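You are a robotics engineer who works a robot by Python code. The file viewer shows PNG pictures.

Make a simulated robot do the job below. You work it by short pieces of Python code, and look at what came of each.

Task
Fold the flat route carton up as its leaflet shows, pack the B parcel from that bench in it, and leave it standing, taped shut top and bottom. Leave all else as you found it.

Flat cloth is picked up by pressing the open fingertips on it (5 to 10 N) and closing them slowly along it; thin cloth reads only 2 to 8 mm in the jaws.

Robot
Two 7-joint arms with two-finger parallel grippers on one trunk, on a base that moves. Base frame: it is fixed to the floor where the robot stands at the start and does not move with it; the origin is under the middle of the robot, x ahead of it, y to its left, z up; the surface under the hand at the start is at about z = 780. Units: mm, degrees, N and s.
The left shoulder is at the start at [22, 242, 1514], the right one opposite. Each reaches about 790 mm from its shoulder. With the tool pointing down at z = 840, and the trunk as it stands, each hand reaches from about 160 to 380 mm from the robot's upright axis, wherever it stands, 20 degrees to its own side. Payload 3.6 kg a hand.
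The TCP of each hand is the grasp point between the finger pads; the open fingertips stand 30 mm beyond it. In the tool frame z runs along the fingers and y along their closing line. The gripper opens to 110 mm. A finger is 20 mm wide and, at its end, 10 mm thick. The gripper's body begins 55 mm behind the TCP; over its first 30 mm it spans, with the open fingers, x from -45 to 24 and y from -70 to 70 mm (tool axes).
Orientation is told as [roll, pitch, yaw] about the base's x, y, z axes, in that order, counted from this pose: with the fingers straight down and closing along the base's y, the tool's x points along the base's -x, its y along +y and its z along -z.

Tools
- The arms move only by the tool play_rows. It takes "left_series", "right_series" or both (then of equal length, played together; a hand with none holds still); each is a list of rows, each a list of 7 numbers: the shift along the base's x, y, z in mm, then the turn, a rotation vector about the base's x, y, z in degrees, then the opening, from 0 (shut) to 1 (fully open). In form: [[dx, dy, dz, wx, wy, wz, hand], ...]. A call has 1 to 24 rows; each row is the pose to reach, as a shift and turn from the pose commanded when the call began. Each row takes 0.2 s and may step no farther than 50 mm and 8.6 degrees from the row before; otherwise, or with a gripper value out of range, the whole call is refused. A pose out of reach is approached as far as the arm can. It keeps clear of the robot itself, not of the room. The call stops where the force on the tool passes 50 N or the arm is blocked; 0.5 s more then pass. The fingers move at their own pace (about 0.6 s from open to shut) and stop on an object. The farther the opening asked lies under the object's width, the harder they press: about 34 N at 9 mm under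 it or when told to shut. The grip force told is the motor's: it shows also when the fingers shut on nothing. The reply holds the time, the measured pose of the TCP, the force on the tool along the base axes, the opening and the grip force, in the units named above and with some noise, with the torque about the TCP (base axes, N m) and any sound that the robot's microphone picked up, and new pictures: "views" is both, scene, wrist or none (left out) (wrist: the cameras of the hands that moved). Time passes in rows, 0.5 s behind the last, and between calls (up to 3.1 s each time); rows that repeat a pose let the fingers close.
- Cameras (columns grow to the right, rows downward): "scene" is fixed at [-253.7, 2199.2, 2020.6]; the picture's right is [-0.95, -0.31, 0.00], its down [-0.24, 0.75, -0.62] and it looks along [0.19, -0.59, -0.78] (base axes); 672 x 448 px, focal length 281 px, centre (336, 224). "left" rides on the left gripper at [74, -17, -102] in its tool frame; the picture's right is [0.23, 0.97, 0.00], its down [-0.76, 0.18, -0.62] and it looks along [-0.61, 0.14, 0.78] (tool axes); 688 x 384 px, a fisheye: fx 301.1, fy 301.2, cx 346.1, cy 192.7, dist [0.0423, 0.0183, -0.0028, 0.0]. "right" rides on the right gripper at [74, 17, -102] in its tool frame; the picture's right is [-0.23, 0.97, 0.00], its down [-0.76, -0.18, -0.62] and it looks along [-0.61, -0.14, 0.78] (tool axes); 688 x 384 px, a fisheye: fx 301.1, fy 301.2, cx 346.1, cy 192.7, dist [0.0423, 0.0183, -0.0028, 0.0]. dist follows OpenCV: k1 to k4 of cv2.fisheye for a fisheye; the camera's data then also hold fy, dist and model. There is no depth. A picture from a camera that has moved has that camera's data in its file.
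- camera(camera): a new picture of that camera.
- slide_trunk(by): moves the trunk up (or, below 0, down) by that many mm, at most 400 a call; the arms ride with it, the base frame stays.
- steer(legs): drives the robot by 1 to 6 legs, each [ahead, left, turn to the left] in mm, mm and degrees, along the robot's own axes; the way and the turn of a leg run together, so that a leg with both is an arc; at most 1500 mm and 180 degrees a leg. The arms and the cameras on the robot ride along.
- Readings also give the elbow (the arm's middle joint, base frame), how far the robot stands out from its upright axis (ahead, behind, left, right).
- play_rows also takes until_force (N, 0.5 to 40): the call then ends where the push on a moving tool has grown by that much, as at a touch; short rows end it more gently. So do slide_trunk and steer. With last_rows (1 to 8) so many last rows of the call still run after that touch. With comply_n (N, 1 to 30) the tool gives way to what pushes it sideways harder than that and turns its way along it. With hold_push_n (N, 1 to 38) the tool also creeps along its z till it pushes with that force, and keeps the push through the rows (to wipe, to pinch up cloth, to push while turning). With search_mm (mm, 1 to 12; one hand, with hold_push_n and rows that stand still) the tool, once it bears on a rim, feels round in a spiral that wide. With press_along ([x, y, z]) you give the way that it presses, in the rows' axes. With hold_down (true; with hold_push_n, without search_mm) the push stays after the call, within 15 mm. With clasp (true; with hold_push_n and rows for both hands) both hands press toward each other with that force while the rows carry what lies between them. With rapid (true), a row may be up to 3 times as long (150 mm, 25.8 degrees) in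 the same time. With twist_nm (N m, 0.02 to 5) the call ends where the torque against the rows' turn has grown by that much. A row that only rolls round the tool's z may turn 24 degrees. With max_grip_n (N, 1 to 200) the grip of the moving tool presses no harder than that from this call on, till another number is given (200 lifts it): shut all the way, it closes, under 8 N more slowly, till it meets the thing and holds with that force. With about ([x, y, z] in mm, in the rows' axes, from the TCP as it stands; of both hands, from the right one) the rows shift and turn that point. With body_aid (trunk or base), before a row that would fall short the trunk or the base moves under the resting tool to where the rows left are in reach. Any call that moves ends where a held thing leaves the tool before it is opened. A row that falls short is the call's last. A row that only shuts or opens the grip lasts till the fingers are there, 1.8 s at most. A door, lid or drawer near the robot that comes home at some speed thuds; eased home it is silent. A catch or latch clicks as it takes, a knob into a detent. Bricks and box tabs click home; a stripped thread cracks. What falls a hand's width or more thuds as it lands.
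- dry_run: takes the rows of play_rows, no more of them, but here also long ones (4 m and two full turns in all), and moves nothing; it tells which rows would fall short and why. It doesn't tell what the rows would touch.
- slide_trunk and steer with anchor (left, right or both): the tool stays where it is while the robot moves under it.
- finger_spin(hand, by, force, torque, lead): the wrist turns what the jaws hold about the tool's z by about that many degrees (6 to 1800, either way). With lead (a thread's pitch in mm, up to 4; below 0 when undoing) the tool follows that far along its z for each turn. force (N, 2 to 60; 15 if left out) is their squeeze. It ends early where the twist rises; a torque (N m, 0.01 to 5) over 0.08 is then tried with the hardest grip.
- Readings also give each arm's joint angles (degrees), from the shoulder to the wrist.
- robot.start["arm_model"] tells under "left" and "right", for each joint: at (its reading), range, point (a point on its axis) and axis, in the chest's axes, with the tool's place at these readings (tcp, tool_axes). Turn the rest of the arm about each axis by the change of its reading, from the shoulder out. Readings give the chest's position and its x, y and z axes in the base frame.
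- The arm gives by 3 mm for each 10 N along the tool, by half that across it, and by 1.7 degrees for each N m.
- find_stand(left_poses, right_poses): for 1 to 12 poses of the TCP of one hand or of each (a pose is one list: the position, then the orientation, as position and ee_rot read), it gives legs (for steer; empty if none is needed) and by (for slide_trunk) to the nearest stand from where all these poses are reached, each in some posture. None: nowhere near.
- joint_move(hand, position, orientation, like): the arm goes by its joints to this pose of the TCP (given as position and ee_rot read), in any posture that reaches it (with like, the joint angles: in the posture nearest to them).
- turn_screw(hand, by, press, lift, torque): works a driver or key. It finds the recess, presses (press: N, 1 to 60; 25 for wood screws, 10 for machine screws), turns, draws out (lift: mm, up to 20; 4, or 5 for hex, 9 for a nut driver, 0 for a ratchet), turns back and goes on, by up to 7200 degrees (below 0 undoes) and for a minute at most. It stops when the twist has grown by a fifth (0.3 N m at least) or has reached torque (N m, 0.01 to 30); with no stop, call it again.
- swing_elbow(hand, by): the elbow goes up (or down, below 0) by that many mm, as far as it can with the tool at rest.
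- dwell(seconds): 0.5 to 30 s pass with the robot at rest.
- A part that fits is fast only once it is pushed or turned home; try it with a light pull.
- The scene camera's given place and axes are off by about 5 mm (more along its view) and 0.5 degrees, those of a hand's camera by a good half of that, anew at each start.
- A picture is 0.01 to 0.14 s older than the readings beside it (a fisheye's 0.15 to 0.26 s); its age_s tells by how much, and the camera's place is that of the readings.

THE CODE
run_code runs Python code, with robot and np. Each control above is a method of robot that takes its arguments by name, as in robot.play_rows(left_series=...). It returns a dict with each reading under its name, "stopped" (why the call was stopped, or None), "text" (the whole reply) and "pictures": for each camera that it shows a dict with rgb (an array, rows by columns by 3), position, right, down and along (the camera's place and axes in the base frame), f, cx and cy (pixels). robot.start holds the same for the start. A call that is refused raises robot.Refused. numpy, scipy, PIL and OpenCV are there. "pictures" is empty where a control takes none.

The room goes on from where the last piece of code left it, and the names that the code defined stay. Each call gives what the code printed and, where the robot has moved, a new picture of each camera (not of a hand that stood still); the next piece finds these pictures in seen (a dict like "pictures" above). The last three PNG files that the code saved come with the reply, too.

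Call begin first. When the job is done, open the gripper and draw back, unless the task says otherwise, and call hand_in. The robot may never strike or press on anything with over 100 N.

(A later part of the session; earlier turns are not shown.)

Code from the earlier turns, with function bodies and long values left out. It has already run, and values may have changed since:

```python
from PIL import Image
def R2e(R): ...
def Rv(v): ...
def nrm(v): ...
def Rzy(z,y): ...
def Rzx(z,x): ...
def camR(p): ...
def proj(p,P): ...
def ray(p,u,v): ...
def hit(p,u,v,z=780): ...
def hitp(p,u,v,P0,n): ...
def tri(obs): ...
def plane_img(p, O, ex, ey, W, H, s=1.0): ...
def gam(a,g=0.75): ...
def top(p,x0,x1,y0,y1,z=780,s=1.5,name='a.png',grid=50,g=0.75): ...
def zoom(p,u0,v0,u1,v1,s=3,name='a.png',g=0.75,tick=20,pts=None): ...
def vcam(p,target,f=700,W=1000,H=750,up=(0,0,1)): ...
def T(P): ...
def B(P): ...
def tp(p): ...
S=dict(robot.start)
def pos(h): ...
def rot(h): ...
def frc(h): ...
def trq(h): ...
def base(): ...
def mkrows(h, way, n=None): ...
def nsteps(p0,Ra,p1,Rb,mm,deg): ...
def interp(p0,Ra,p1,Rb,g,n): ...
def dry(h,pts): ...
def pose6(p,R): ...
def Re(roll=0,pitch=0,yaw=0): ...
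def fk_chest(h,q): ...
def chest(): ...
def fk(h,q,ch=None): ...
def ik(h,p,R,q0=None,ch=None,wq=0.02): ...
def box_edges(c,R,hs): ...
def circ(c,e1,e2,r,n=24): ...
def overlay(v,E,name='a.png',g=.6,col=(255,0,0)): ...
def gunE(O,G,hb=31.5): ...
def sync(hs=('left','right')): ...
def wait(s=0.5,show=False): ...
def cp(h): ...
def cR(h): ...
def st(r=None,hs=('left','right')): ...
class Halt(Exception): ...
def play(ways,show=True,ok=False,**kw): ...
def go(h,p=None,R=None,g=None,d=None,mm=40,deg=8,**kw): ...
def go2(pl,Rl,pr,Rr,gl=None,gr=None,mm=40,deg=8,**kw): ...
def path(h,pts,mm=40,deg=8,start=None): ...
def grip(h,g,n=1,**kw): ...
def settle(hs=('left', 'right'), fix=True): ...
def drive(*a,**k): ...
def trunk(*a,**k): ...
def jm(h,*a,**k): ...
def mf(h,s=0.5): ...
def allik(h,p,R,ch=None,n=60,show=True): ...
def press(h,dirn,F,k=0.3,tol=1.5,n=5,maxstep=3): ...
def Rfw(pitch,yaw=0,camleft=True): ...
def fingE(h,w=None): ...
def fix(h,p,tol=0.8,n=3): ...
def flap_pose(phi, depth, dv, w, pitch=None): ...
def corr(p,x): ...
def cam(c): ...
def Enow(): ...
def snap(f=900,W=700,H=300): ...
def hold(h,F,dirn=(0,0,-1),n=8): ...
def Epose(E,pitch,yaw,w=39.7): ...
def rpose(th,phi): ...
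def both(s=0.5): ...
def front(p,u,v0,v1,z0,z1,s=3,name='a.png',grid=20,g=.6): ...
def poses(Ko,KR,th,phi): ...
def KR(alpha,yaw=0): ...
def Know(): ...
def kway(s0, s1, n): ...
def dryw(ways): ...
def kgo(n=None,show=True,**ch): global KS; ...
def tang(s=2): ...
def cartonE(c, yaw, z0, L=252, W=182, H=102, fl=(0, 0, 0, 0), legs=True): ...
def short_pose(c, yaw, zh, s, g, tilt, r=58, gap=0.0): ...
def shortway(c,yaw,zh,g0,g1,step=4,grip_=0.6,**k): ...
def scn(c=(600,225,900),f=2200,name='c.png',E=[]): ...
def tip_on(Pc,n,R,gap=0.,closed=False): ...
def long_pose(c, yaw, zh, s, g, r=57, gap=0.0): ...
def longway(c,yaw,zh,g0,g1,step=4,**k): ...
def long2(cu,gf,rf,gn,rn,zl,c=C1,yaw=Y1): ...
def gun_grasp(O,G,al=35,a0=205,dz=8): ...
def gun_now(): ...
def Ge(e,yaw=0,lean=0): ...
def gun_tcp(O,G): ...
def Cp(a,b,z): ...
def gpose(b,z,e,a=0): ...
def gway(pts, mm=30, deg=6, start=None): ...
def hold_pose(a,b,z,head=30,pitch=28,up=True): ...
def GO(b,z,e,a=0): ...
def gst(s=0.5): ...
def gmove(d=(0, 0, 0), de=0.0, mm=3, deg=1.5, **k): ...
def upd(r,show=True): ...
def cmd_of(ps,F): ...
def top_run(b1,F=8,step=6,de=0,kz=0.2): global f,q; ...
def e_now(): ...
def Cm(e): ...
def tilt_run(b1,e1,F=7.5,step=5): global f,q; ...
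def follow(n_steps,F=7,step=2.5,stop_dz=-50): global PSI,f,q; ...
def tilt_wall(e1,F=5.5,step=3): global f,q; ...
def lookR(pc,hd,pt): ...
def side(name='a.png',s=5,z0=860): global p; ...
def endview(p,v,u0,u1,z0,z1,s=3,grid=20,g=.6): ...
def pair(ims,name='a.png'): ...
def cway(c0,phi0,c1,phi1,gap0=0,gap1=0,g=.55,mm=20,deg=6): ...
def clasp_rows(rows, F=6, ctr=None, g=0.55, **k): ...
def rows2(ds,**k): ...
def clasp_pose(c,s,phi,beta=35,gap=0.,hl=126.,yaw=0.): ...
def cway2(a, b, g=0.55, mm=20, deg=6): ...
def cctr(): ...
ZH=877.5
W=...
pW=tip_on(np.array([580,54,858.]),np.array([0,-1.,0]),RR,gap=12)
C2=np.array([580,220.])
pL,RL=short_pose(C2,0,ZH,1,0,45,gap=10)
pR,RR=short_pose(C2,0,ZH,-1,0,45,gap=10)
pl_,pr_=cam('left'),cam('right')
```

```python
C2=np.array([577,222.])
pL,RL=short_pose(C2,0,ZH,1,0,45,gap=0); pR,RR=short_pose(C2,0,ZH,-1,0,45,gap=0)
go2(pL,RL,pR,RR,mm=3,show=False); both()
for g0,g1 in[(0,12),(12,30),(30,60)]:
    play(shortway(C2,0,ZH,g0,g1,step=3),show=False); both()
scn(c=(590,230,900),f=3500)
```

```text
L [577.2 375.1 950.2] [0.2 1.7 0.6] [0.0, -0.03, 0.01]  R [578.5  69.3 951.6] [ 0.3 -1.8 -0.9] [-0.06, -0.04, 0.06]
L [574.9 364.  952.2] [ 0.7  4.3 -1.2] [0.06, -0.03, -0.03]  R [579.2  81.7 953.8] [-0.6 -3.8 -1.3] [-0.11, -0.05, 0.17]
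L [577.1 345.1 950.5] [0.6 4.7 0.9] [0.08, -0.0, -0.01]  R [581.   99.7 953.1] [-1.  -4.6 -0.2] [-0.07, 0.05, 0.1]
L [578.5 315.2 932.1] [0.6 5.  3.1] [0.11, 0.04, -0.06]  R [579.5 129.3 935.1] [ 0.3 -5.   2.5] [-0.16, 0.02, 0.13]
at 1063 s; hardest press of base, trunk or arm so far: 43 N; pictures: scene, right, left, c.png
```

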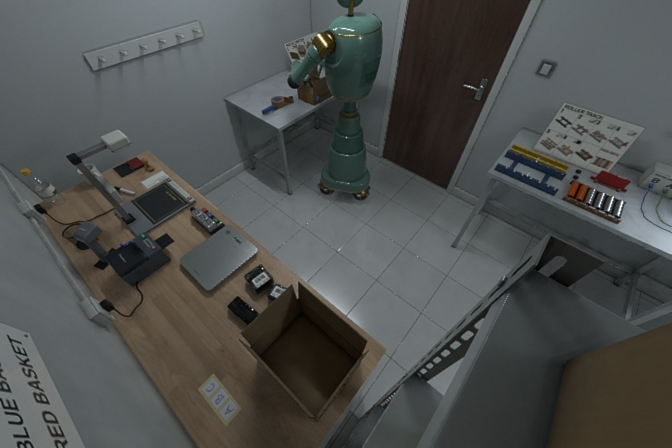

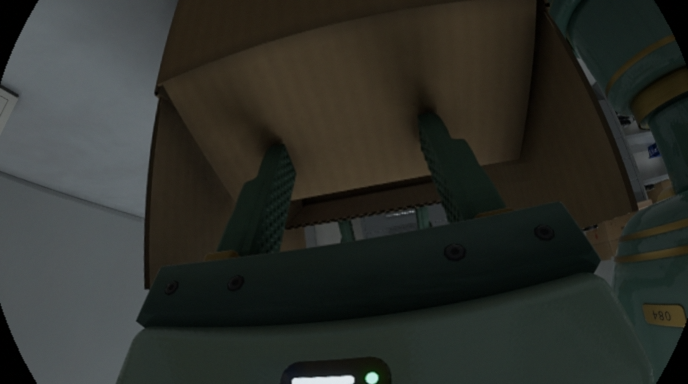

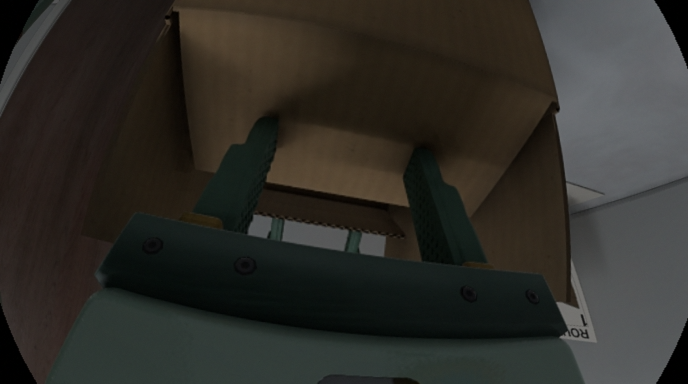

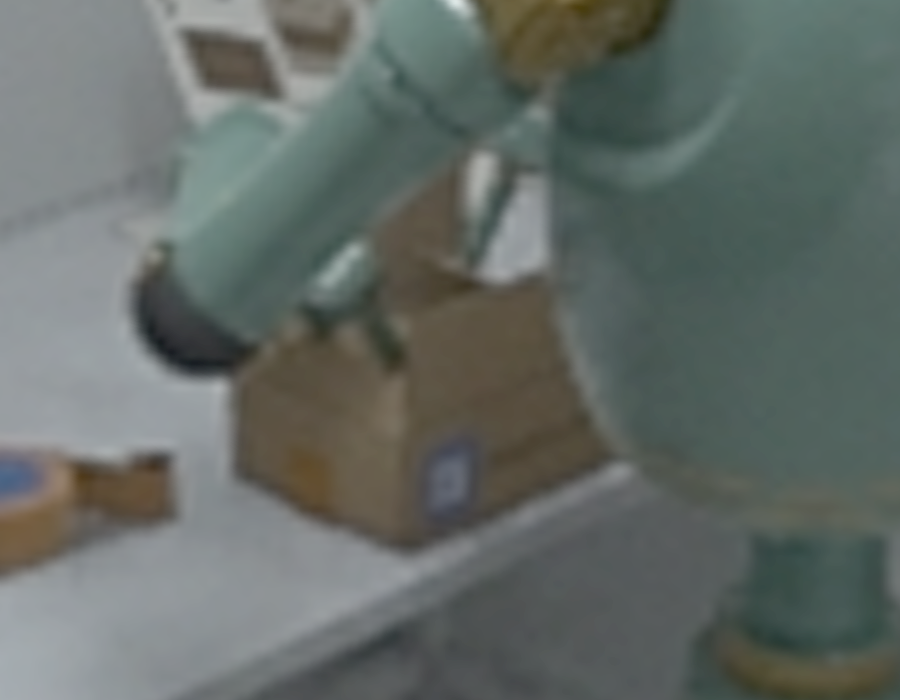

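```python
GS=60
for g1 in(80,95,105,110,114,117,120):
    play(shortway(C2,0,ZH,GS,g1,step=3),show=False); GS=g1; print(g1,end=' '); a,b=both()
    if max(np.linalg.norm(a),np.linalg.norm(b))>10: break
wait(1.5)
```

```text
80 L [576.9 302.2 918.3] [1.  2.7 3.8] [0.06, 0.06, -0.06]  R [579.2 141.9 920.4] [-0.2 -3.7  4.4] [-0.07, 0.08, 0.07]
95 L [576.2 297.5 905.4] [0.9 1.4 3.4] [0.05, 0.1, -0.01]  R [580.9 148.3 907.9] [-1.3 -0.7  3.4] [-0.02, 0.1, 0.02]
105 L [577.8 295.4 896.6] [1.4 0.8 3.6] [-0.0, 0.12, -0.01]  R [579.6 149.5 896.2] [ 0.3 -1.3  3.5] [0.0, 0.04, 0.03]
110 L [575.2 295.5 892.1] [1.  0.2 3.5] [-0.01, 0.11, 0.02]  R [579.  149.9 893.3] [ 0.2 -0.3  3.7] [-0.0, 0.14, 0.0]
114 L [577.2 294.6 889.8] [-0.7  0.3  6.7] [0.01, 0.11, 0.03]  R [579.3 150.1 889.4] [ 0.7 -0.2  3.3] [-0.01, 0.06, -0.01]
117 L [577.2 294.6 889.5] [-0.9  0.1 13. ] [-0.02, 0.13, 0.01]  R [579.1 149.3 889.3] [-0.8  0.7  8. ] [0.03, 0.12, 0.02]
at 1075 s; hardest press of base, trunk or arm so far: 43 N; pictures: scene, right, left
```

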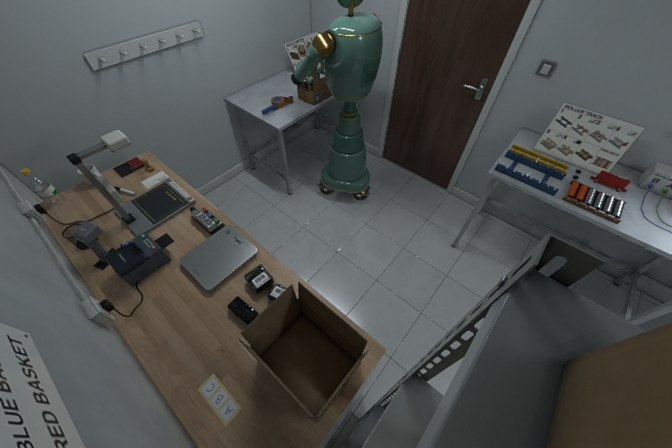

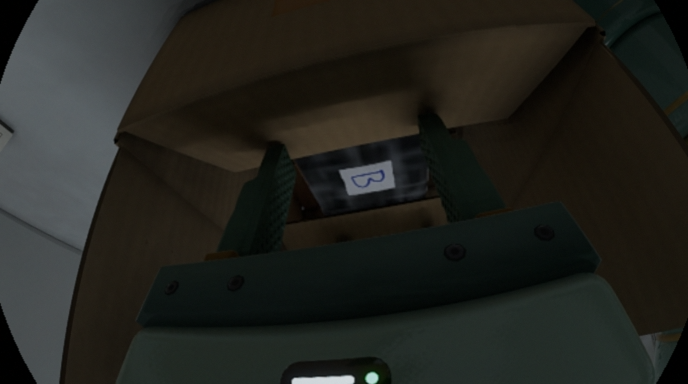

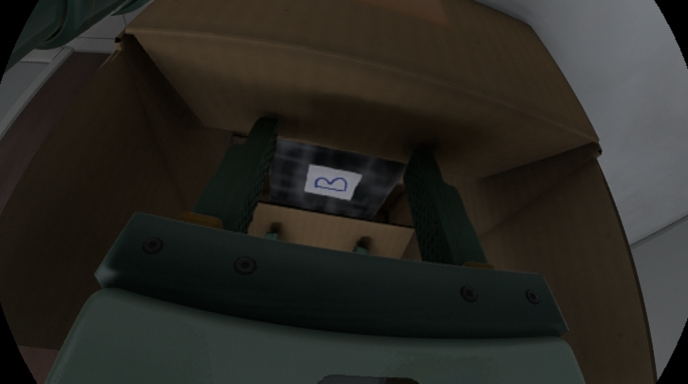

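```python
play(shortway(C2,0,ZH,117,90,step=4),show=False); both()
play(shortway(C2,0,ZH,90,66,step=4),show=False); both()
go2(cp('left')+[0,50,45],None,cp('right')+[0,-50,45],None,mm=15,show=False)
go2(cp('left')+[0,20,50],None,cp('right')+[0,-20,50],None,mm=15); wait()
pl_,pr_=cam('left'),cam('right')
E=cartonE(C2,0,783,W=184,H=99,fl=(0,0,78,78),legs=False)
pair([overlay(vcam(pl_,(577,222,900),f=450,W=700,H=600),E,None),overlay(vcam(pr_,(577,222,900),f=450,W=700,H=600),E,None)]); base()
```

```text
L [576.2 299.2 909.4] [-0.9 -0.   0.8] [0.01, 0.01, 0.01]  R [579.6 147.  910.8] [-0.4 -0.3  0.4] [0.01, 0.0, 0.0]
L [577.8 310.6 927.9] [-0.2 -0.3  0.1] [0.02, -0.01, -0.01]  R [578.4 134.4 929.5] [-0.1  0.  -0.3] [0.01, 0.04, -0.03]
L [ 576.9  381.1 1021.8] z [-0.0, -0.55, -0.84] y [1.0, -0.0, 0.0] F [ 0.1 -0.6 -0.3] M [-0.01, -0.02, -0.03] w 66.7 g 0.1
R [ 580.9   64.4 1025.6] z [-0.0, 0.55, -0.84] y [-1.0, 0.0, 0.0] F [ 0.   0.7 -0.1] M [0.02, -0.0, -0.01] w 66.4 g 0.0
  off right [ 3.9 -0.2  1.9] mm 0.2 deg
base [151.4 303.3] head -3.5 chest [ 166.6  301.3 1354.2] travel [-467.0, 296.0]
left q [41.5, 37.5, -54.2, 103.3, 96.9, -83.9, -14.3] elbow [ 385.8  702.7 1162.2]
right q [37.1, 44.1, -40.4, 94.0, 112.7, -96.5, -33.9] elbow [ 312.4 -151.4 1173.2]
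at 1082 s; hardest press of base, trunk or arm so far: 43 N; pictures: scene, right, left, a.png
```

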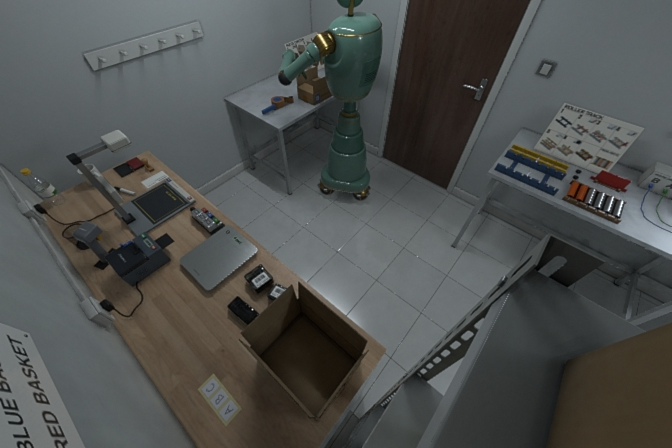

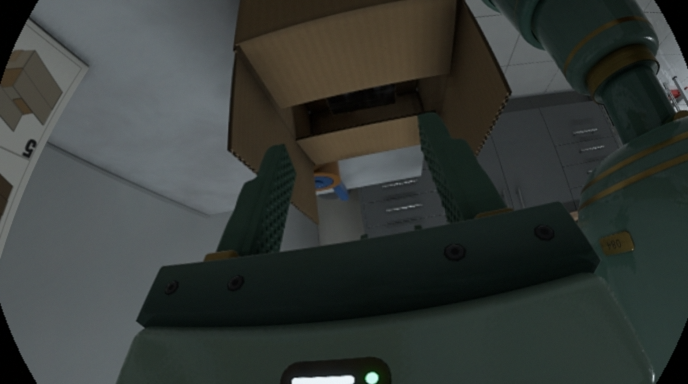

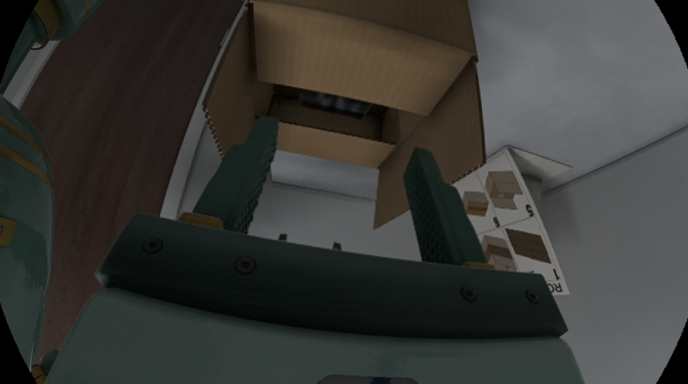

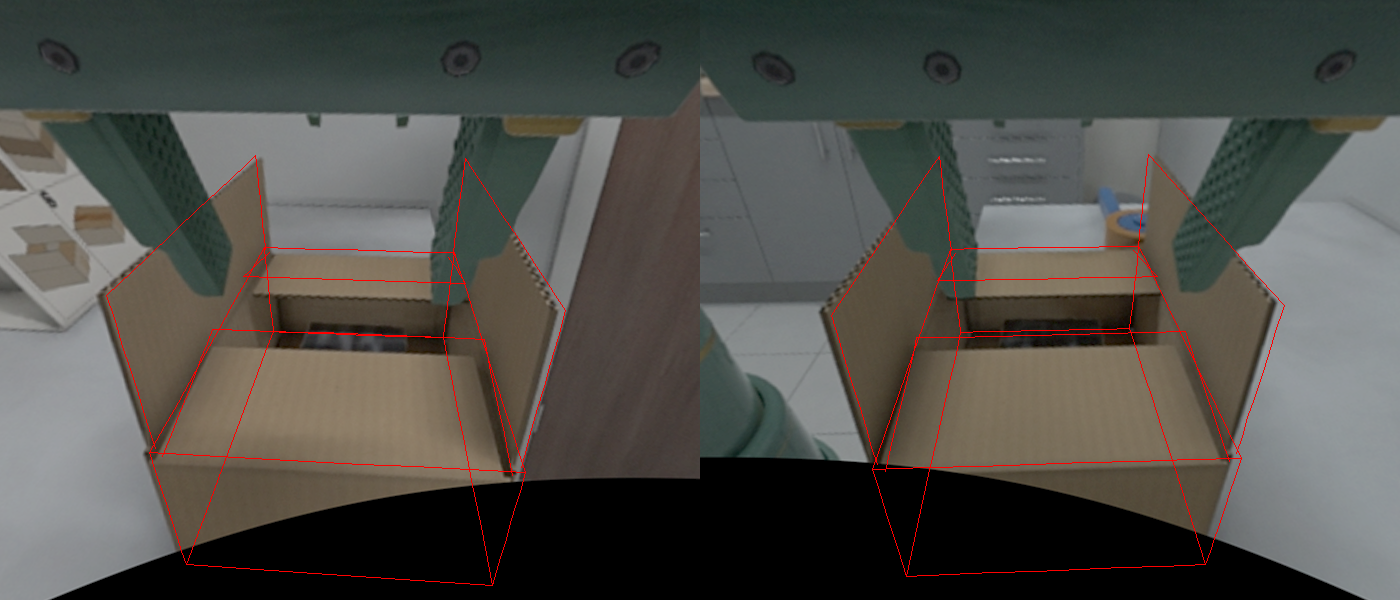

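```python
go2(cp('left')+[40,10,35],None,cp('right')+[0,-10,35],None,gl=0.,gr=0.,mm=20,show=False)
trunk(-35)
drive(212,288,0,anchor='both'); base()
ZL=881.; C3=np.array([596,222.])
pL,RL=long_pose(C3,-1,ZL,1,0,gap=14); pR,RR=long_pose(C2,-1,ZL,-1,0,gap=14); print(pL,pR)
wl=path('left',[(pL+[20,70,75],RL),(pL+[10,10,20],RL),(pL,RL)],mm=20,deg=6)
wr=path('right',[(pR+[20,-170,50],RR),(pR+[-4,-150,0],RR),(pR,RR)],mm=20,deg=6)
print(dryw({'left':wl}),dryw({'right':wr}))
```

```text
L [ 616.3  390.7 1023.7] z [-0.0, -0.55, -0.84] y [1.0, -0.0, 0.0] F [-0.1 -0.5 -0.1] M [0.02, -0.04, 0.0] w 0.0 g 26.5
R [ 579.5   54.9 1024.7] z [-0.0, 0.55, -0.84] y [-1.0, -0.0, -0.0] F [ 0.  -1.1 -0.7] M [0.01, 0.01, -0.01] w 0.2 g 26.7
base [151.3 303.3] head -3.5 chest [ 171.5  301.  1319.7] travel [-432.0, 331.0]
left q [53.1, 39.1, -59.6, 98.2, 105.3, -83.1, -16.4] elbow [ 423.5  705.8 1165.2]
right q [44.9, 51.3, -48.2, 98.4, 118.3, -92.0, -32.9] elbow [ 318.  -179.1 1173.6]
L [ 617.3  389.2 1023. ] z [0.0, -0.55, -0.84] y [1.0, -0.0, 0.0] F [ 0.2 -0.9  0.5] M [-0.0, 0.03, -0.01] w 0.0 g 26.6
R [ 579.5   53.4 1024.9] z [0.0, 0.54, -0.84] y [-1.0, 0.0, -0.0] F [-0.6 -0.2 -0.3] M [-0.0, -0.02, -0.02] w 0.2 g 26.7
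base [214.4 283.2] head -0.1 chest [ 232.   287.  1320.2] travel [-434.0, 329.0]
left q [50.1, 42.7, -61.3, 110.2, 102.0, -81.9, -11.6] elbow [ 441.4  723.3 1162.4]
right q [33.4, 64.6, -45.1, 116.9, 113.3, -79.8, -29.4] elbow [ 351.  -227.8 1200.5]
base [214.3 283.3] head -0.1 chest [ 231.7  287.  1320.2] travel [-434.0, 329.0]
left q [50.1, 42.7, -61.3, 110.2, 102.1, -81.9, -11.6] elbow [ 441.4  723.3 1162.4]
right q [33.4, 64.6, -45.1, 116.8, 113.3, -79.8, -29.4] elbow [ 351.  -227.8 1200.5]
[716.5 232.6 953.6] [456.5 211.4 953.6]
every row is in reach
every row is in reach
True True
at 1088 s; hardest press of base, trunk or arm so far: 43 N; pictures: scene, right, left
```

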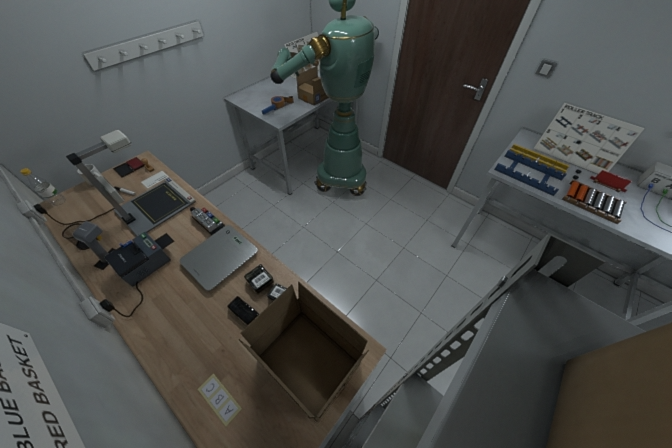

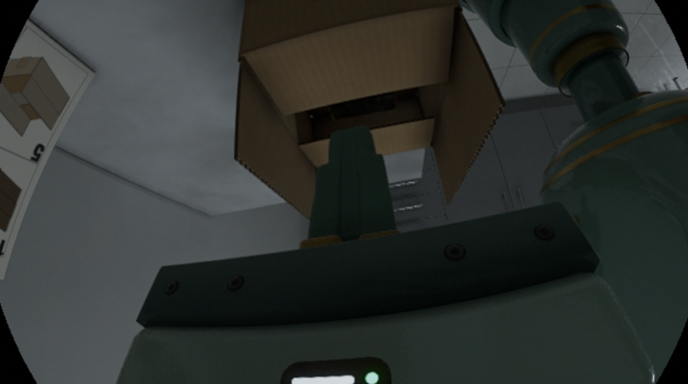

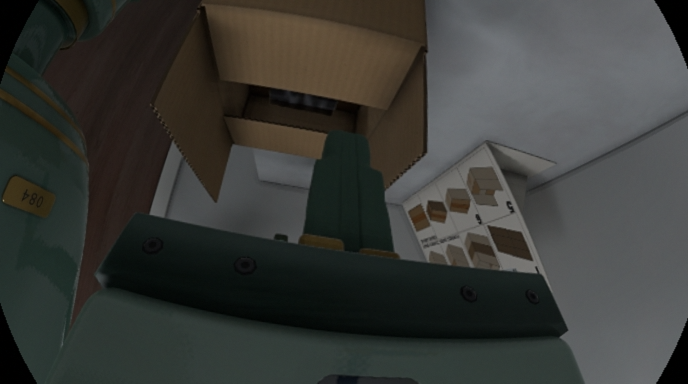

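```python
play({'left':wl})
def staged(h,w,n=4,lim=-262):
    for i in range(0,len(w),n):
        play({h:w[i:i+n]},show=False); el=T(S['right_elbow']); print(pos(h),'elbow',el)
        if el[1]<lim: raise Halt('elbow near wall')
staged('right',wr); settle(); base()
```

```text
L [717.5 233.4 953.8] z [-0.3, -0.6, -0.74] y [0.95, -0.2, -0.23] F [-0.6 -0.3  0.7] M [0.01, -0.02, 0.0] w 0.0 g 26.3
[ 510.2   43.1 1010.4] elbow [ 282.3 -262.4 1265.9]
Traceback (most recent call last):
  File "code161", line 6, in <module>
    staged('right',wr); settle(); base()
    ~~~~~~^^^^^^^^^^^^
  File "code161", line 5, in staged
    if el[1]<lim: raise Halt('elbow near wall')
                  ^^^^^^^^^^^^^^^^^^^^^^^^^^^^^
Halt: elbow near wall
at 1092 s; hardest press of base, trunk or arm so far: 43 N; pictures: scene, right, left
```

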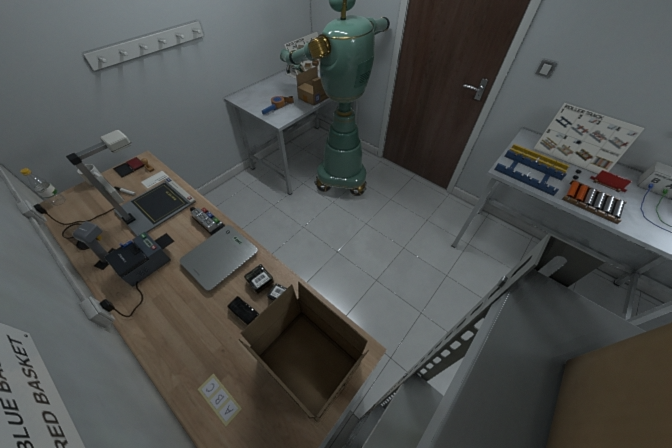

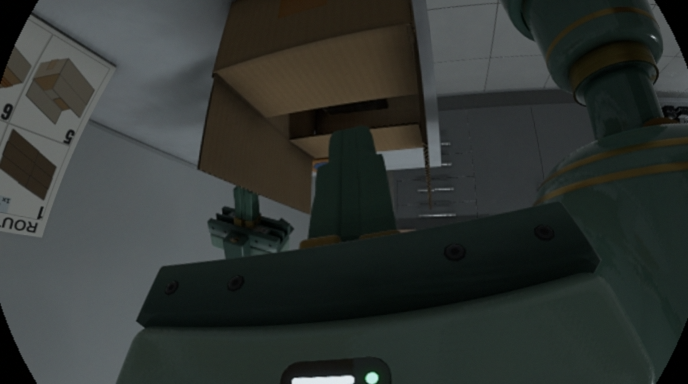

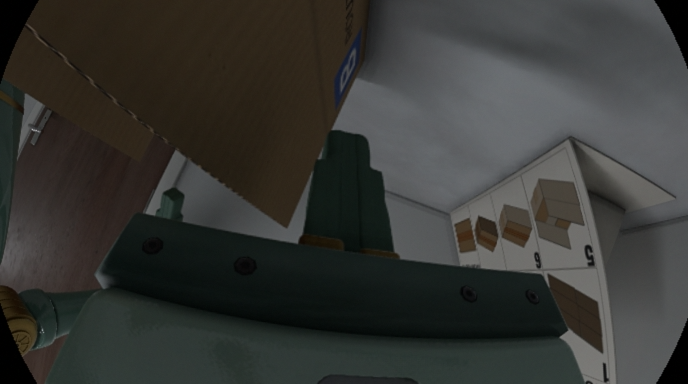

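```python
staged('right',wr[4:],lim=-280); settle(); base()
# slide the carton 19 mm away from the bench edge by the near flap
p0=long_pose(C2,-1,ZL,-1,0,gap=0)[0]; p1=long_pose(C3,-1,ZL,-1,0,gap=0)[0]
go('right',p0,mm=3,show=False); both()
go('right',p1,mm=2,show=False); both()
pl_=cam('left'); pr_=cam('right')
E=cartonE(C3,-1,783,W=184,H=99,fl=(0,0,85,85),legs=False)
pair([overlay(pl_,E,None),overlay(pr_,E,None)])
```

```text
[457.   54.7 970.9] elbow [ 267.6 -264.1 1270.8]
[450.9 118.8 952.1] elbow [ 261.4 -236.7 1184.1]
[455.6 192.9 953.6] elbow [ 268.3 -179.9 1101.8]
[456.  213.1 953. ] elbow [ 272.9 -164.3 1084.7]
err {'left': array([1. , 1.3, 0.3]), 'right': array([-0.6,  1.3, -0.5])}
base [214.2 283.3] head -0.1 chest [ 231.7  286.9 1320.2] travel [-434.0, 329.0]
left q [63.2, -6.5, -61.6, 27.3, 120.1, -92.8, -48.6] elbow [ 525.6  468.3 1176.1]
right q [3.0, 46.0, -53.8, 137.3, 39.5, -63.8, 1.6] elbow [ 273.6 -161.8 1084.3]
L [715.2 232.5 953.5] [-0.5 -0.  -0.1] [0.0, 0.0, 0.02]  R [469.  210.  952.8] [-1.1 -0.3  0.6] [0.02, 0.01, 0.03]
L [715.2 232.5 953.5] [ 0.1 -0.1  0.2] [-0.03, 0.02, -0.02]  R [487.6 209.5 952.6] [-1.1 -0.4  0.7] [-0.0, 0.01, -0.01]
at 1104 s; hardest press of base, trunk or arm so far: 43 N; pictures: scene, right, a.png
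```

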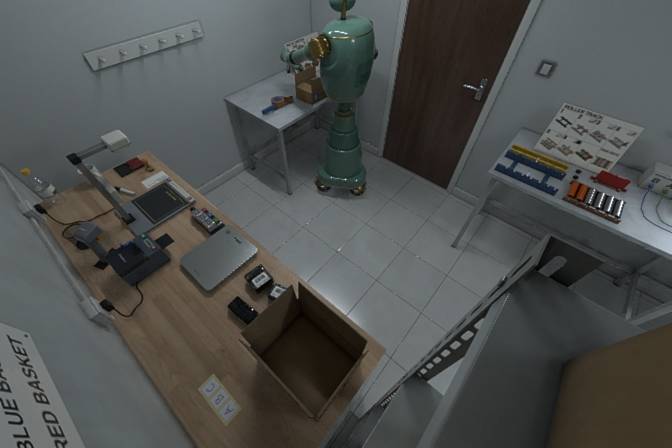

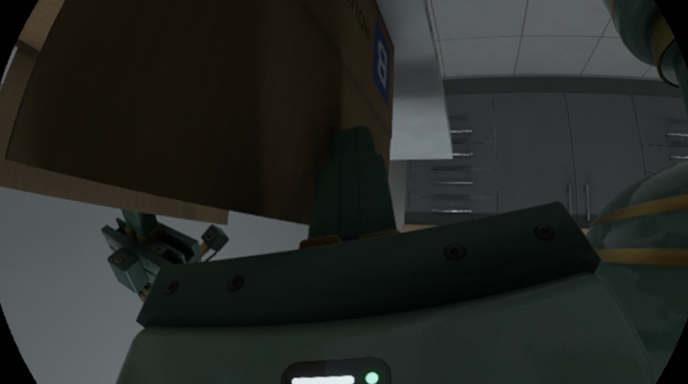

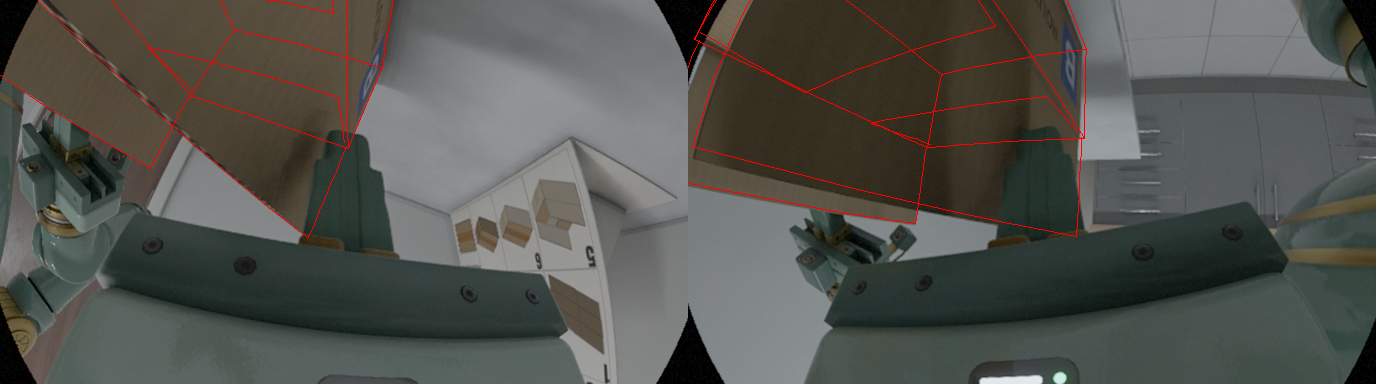

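```python
go('left',long_pose(C3,-1,ZL,1,0,gap=0)[0],mm=3,show=False); both()
GL=0
for g1 in(6,12,20,30,42):
    play(longway(C3,-1,ZL,GL,g1,step=2.5),show=False); GL=g1; print(g1,end=' '); a,b=both()
    if max(np.linalg.norm(a),np.linalg.norm(b))>18: break
pl_=cam('left'); pr_=cam('right')
E=cartonE(C3,-1,783,W=184,H=99,fl=(GL,GL,None,None),legs=False)
pair([overlay(pl_,E,None),overlay(pr_,E,None)])
```

```text
L [702.8 231.8 953.2] [ 4.2  0.4 -0.9] [0.05, -0.11, 0.03]  R [487.1 209.8 952.6] [-3.   0.4  0.9] [0.02, 0.03, 0.01]
6 L [698.3 233.1 953.7] [ 6.5 -0.1 -2. ] [0.03, -0.21, 0.04]  R [492.5 210.  953.8] [-6.4  0.2 -2. ] [-0.03, 0.19, 0.06]
12 L [692.4 232.5 954.9] [ 9.  -0.1 -2. ] [0.0, -0.27, 0.1]  R [496.3 210.3 955. ] [-8.7 -0.2 -2.6] [-0.07, 0.26, 0.08]
20 L [686.4 234.2 953. ] [11.4  0.4 -2.2] [0.03, -0.33, 0.05]  R [504.4 210.4 953.5] [-11.5  -0.2  -2.4] [-0.04, 0.31, 0.11]
30 L [677.1 234.8 952.5] [10.1  0.3 -2.5] [0.02, -0.33, 0.11]  R [513.7 209.  951.2] [-11.   -0.5  -1.8] [-0.02, 0.27, 0.09]
42 L [665.9 233.9 948.9] [ 8.4  0.5 -0.7] [-0.0, -0.21, 0.07]  R [526.8 208.4 949.5] [-6.3  0.3  0.8] [0.0, 0.13, 0.08]
at 1114 s; hardest press of base, trunk or arm so far: 43 N; pictures: scene, right, left, a.png
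```

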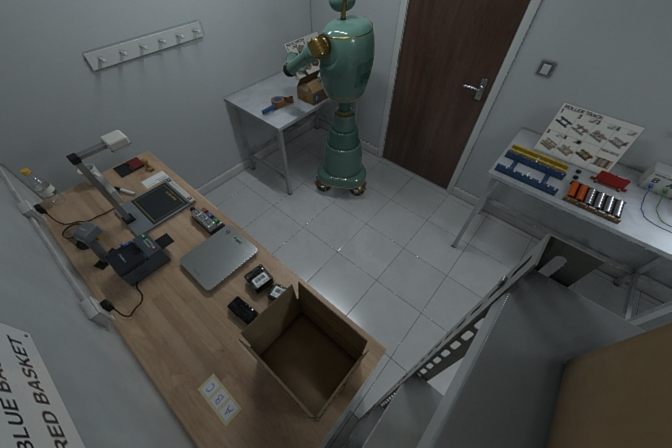

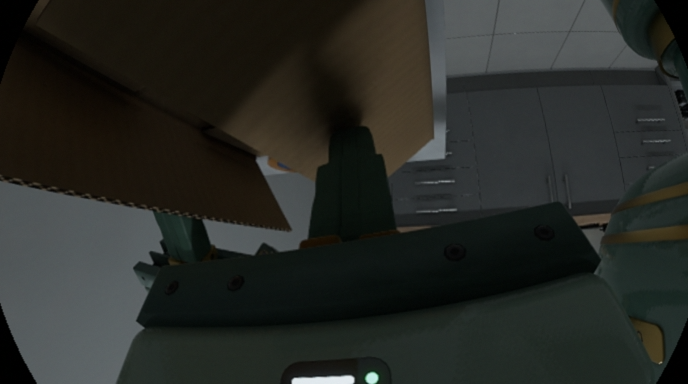

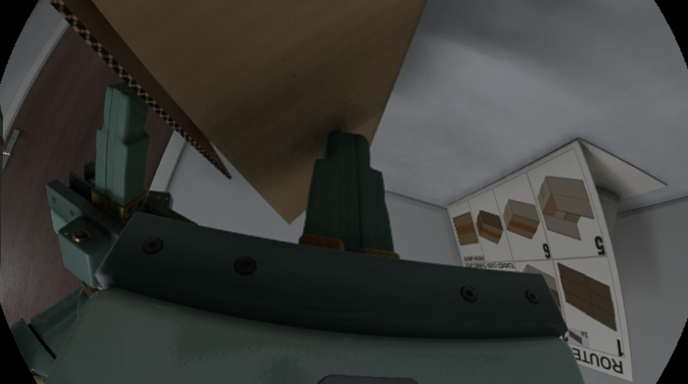

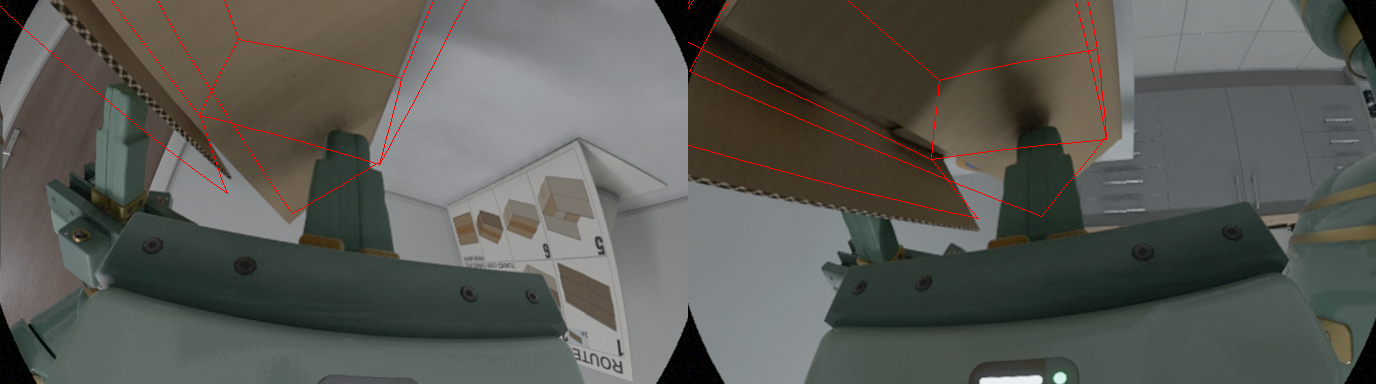

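```python
ims=[]
for cu,yw,gn,gf in[(582,-1,53,31),(585,-1,52,34)]:
    E=cartonE((cu,222),yw,783,W=184,H=99,fl=(gn,gf,None,None),legs=False)
    im=Image.new('RGB',(1376,384)); im.paste(overlay(pl_,E,None),(0,0)); im.paste(overlay(pr_,E,None),(688,0)); ims.append(im)
im=Image.new('RGB',(1376,768)); im.paste(ims[0],(0,0)); im.paste(ims[1],(0,384)); im.save('a.png')
```

```text
at 1114 s; hardest press of base, trunk or arm so far: 43 N; pictures: a.png
```

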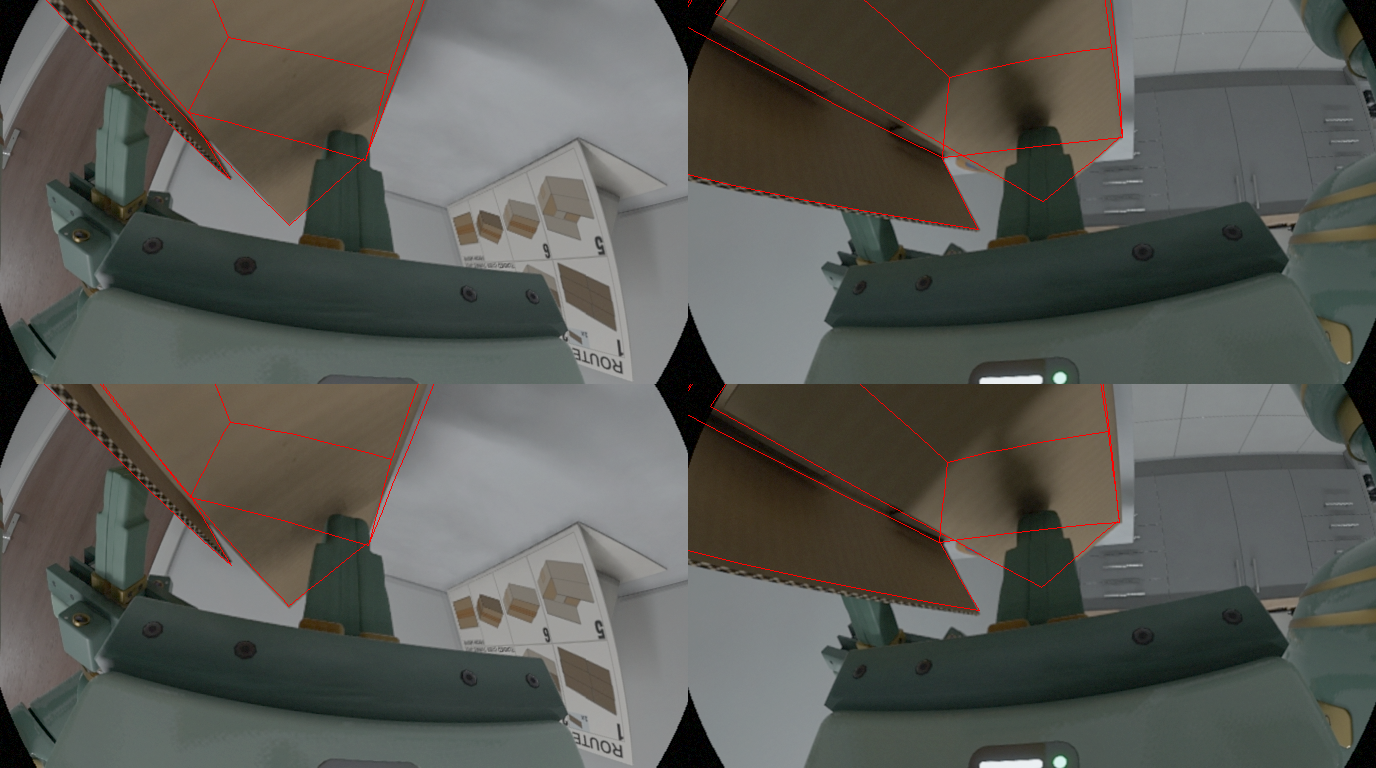

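```python
C3=np.array([582,222.])
def lway(a,b,c=None,step=2.5):
    c=C3 if c is None else c
    a,b=np.array(a,float),np.array(b,float); n=int(max(1,np.ceil(np.abs(b-a).max()/step))); W={'left':[],'right':[]}
    for t in np.linspace(0,1,n+1)[1:]:
        gn,rn,gf,rf=a+(b-a)*t
        W['left'].append(long_pose(c,-1,ZL,1,gf,r=rf)+(0.,)); W['right'].append(long_pose(c,-1,ZL,-1,gn,r=rn)+(0.,))
    return W
A0=(53,65,31,50)
go2(*long_pose(C3,-1,ZL,1,31,r=50),*long_pose(C3,-1,ZL,-1,53,r=65),mm=2,deg=1,show=False); both()
for A1 in[(54,50,31,67),(55,50,42,67),(58,50,56,65),(70,53,70,58)]:
    play(lway(A0,A1),show=False); A0=A1; print(A1,end=' '); a,b=both()
    if max(np.linalg.norm(a),np.linalg.norm(b))>18: break
pl_=cam('left'); pr_=cam('right')
E=cartonE(C3,-1,783,W=184,H=99,fl=(A0[0],A0[2],None,None),legs=False)
pair([overlay(pl_,E,None),overlay(pr_,E,None)])
```

```text
L [665.  233.6 948.6] [6.9 1.2 2.5] [-0.0, -0.15, 0.08]  R [528.4 210.2 948.3] [-6.3  0.2  2. ] [0.05, 0.15, 0.07]
(54, 50, 31, 67) L [654.5 231.8 961.6] [ 3.  -0.3 -1. ] [-0.03, -0.09, 0.0]  R [520.1 210.2 940.4] [-0.1 -0.4  5.3] [0.01, -0.11, 0.02]
(55, 50, 42, 67) L [643.3 233.2 958.2] [ 7.  -0.6 -0.1] [-0.01, -0.21, 0.08]  R [519.4 209.2 937. ] [-4.   0.5  2.4] [0.09, 0.07, 0.05]
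(58, 50, 56, 65) L [630.3 234.  948.2] [4.8 2.8 4. ] [0.02, -0.07, 0.02]  R [521.4 208.7 936.2] [-4.6  0.6  2.3] [0.0, 0.07, 0.09]
(70, 53, 70, 58) L [622.7 233.2 934.4] [-2.3  1.8  7.5] [-0.05, 0.11, -0.03]  R [530.6 209.4 929.7] [-3.4  0.4  3.1] [0.05, 0.04, 0.06]
at 1124 s; hardest press of base, trunk or arm so far: 43 N; pictures: scene, right, left, a.png
```

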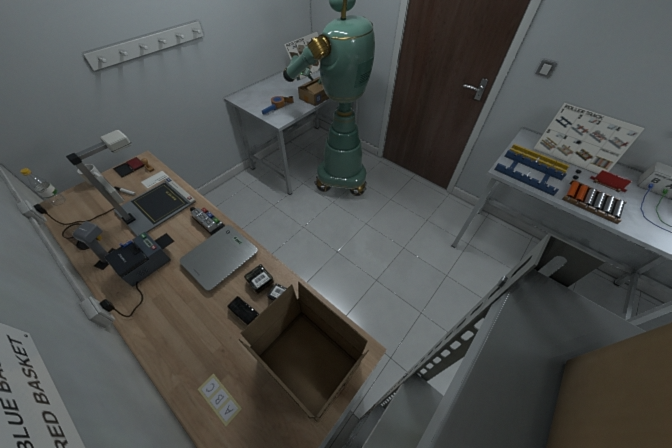

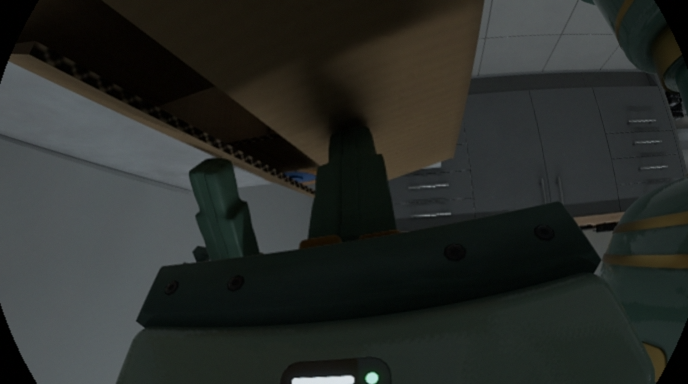

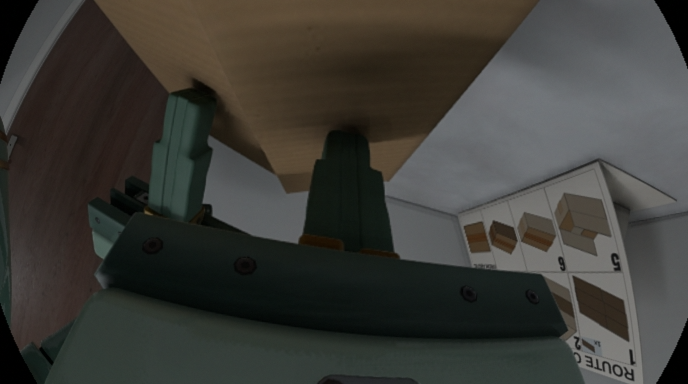

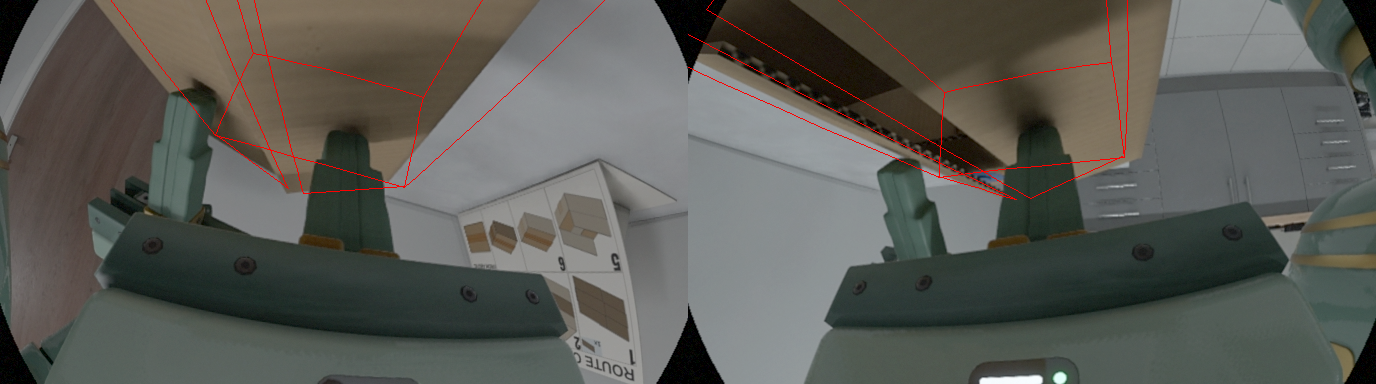

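```python
ims=[]
for cu,yw,gn,gf in[(566,-1,75,62),(570,-1,74,64)]:
    E=cartonE((cu,222),yw,783,W=184,H=99,fl=(gn,gf,None,None),legs=False)
    im=Image.new('RGB',(1376,384)); im.paste(overlay(pl_,E,None),(0,0)); im.paste(overlay(pr_,E,None),(688,0)); ims.append(im)
im=Image.new('RGB',(1376,768)); im.paste(ims[0],(0,0)); im.paste(ims[1],(0,384)); im.save('a.png')
scn(c=(570,230,870),f=4500,E=cartonE((567,222),-1,783,W=184,H=99,fl=(75,62,None,None),legs=False))
```

```text
at 1124 s; hardest press of base, trunk or arm so far: 43 N; pictures: a.png, c.png
```

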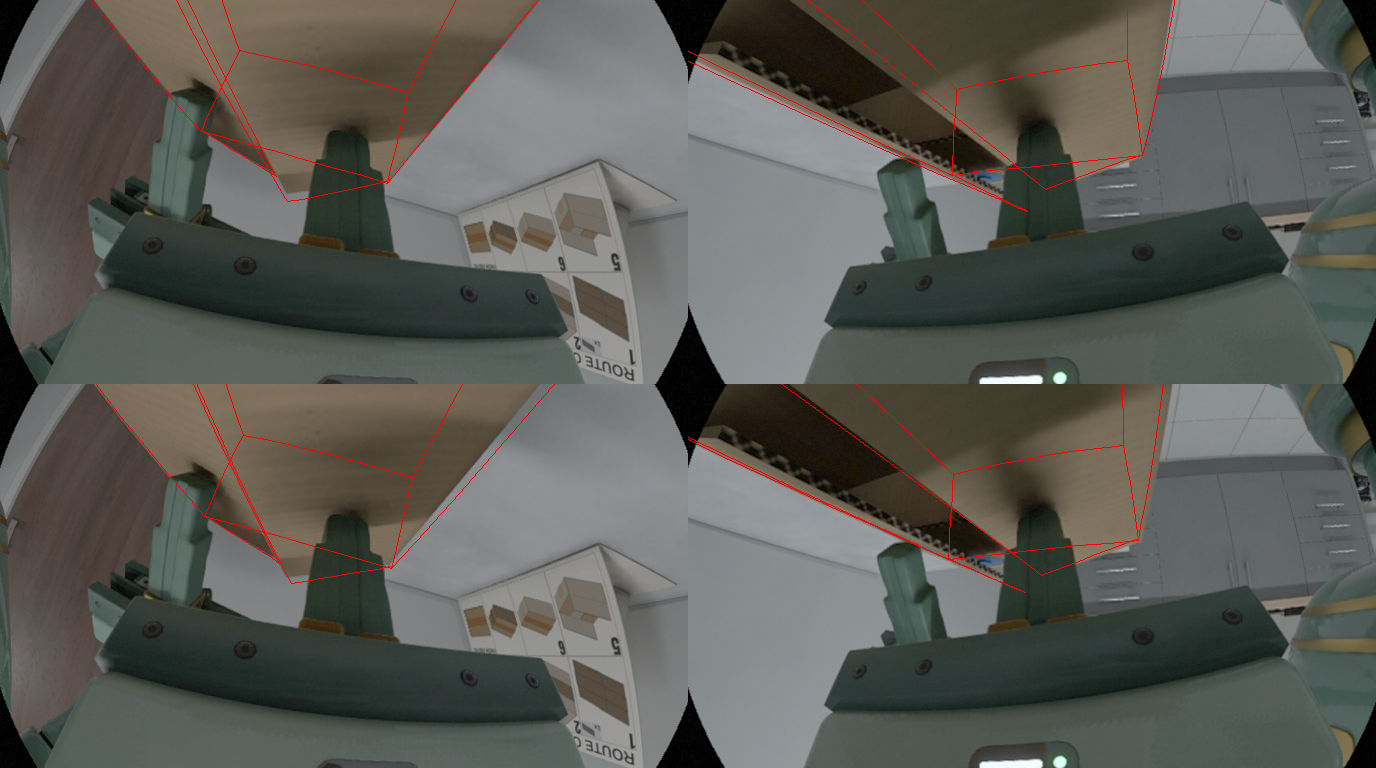

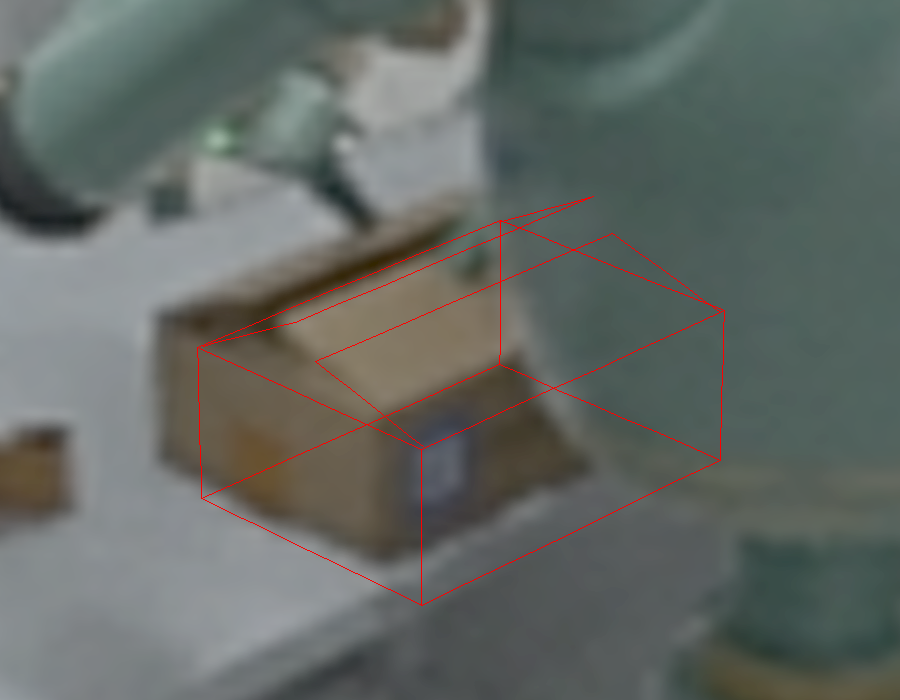

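```python
sync()
def down2(dl,dr,du=0):
    go2(cp('left')+[du,0,-dl],None,cp('right')+[du,0,-dr],None,mm=1.5,show=False); return both()
down2(8,2,1); down2(7,7,2); a,b=down2(5,5,1)
for i in range(8):
    dl=float(np.clip((14-a[2])*0.3,0,2)); dr=float(np.clip((14-b[2])*0.3,0,2))
    if max(dl,dr)<0.5 or min(pos('left')[2],pos('right')[2])<905: break
    a,b=down2(dl,dr)
pl_=cam('left'); pr_=cam('right'); C3=np.array([567,222.])
E=cartonE(C3,-1,783,W=184,H=99,fl=(90,90,None,None),legs=False)
pair([overlay(pl_,E,None),overlay(pr_,E,None)])
```

```text
L [623.  233.8 925.6] [-2.8  1.3  7.5] [-0.02, 0.14, -0.03]  R [532.3 209.6 928.8] [-2.8  0.6  3.1] [0.06, 0.05, 0.02]
L [624.6 232.  917.1] [-3.5  0.1  7.8] [-0.05, 0.13, -0.02]  R [534.6 209.1 920.9] [-2.5 -0.4  3.5] [0.05, 0.06, 0.06]
L [624.8 231.7 913.3] [-4.   0.7  9.3] [-0.09, 0.15, -0.01]  R [537.2 208.4 914.6] [-2.1  0.4  4. ] [0.06, 0.05, 0.06]
L [624.9 231.8 913.2] [-5.3  1.9 14.4] [-0.09, 0.19, -0.07]  R [536.1 208.8 916.1] [-0.5 -0.1  4.2] [0.05, 0.01, 0.02]
L [624.9 231.8 913.2] [-5.8  2.  14.3] [-0.1, 0.16, -0.07]  R [537.  209.7 913.2] [ 0.4 -1.3  5.1] [0.01, -0.03, 0.06]
L [624.9 231.8 913.2] [-4.5  2.  14.2] [-0.11, 0.16, -0.02]  R [537.  209.7 913. ] [-0.5 -2.2 10.6] [0.09, 0.0, 0.05]
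L [624.9 231.8 913.2] [-4.9  1.8 13.9] [-0.11, 0.15, -0.08]  R [537.  209.5 912.9] [-0.4 -2.3 12.7] [0.07, 0.02, -0.01]
at 1133 s; hardest press of base, trunk or arm so far: 43 N; pictures: scene, right, left, a.png
```

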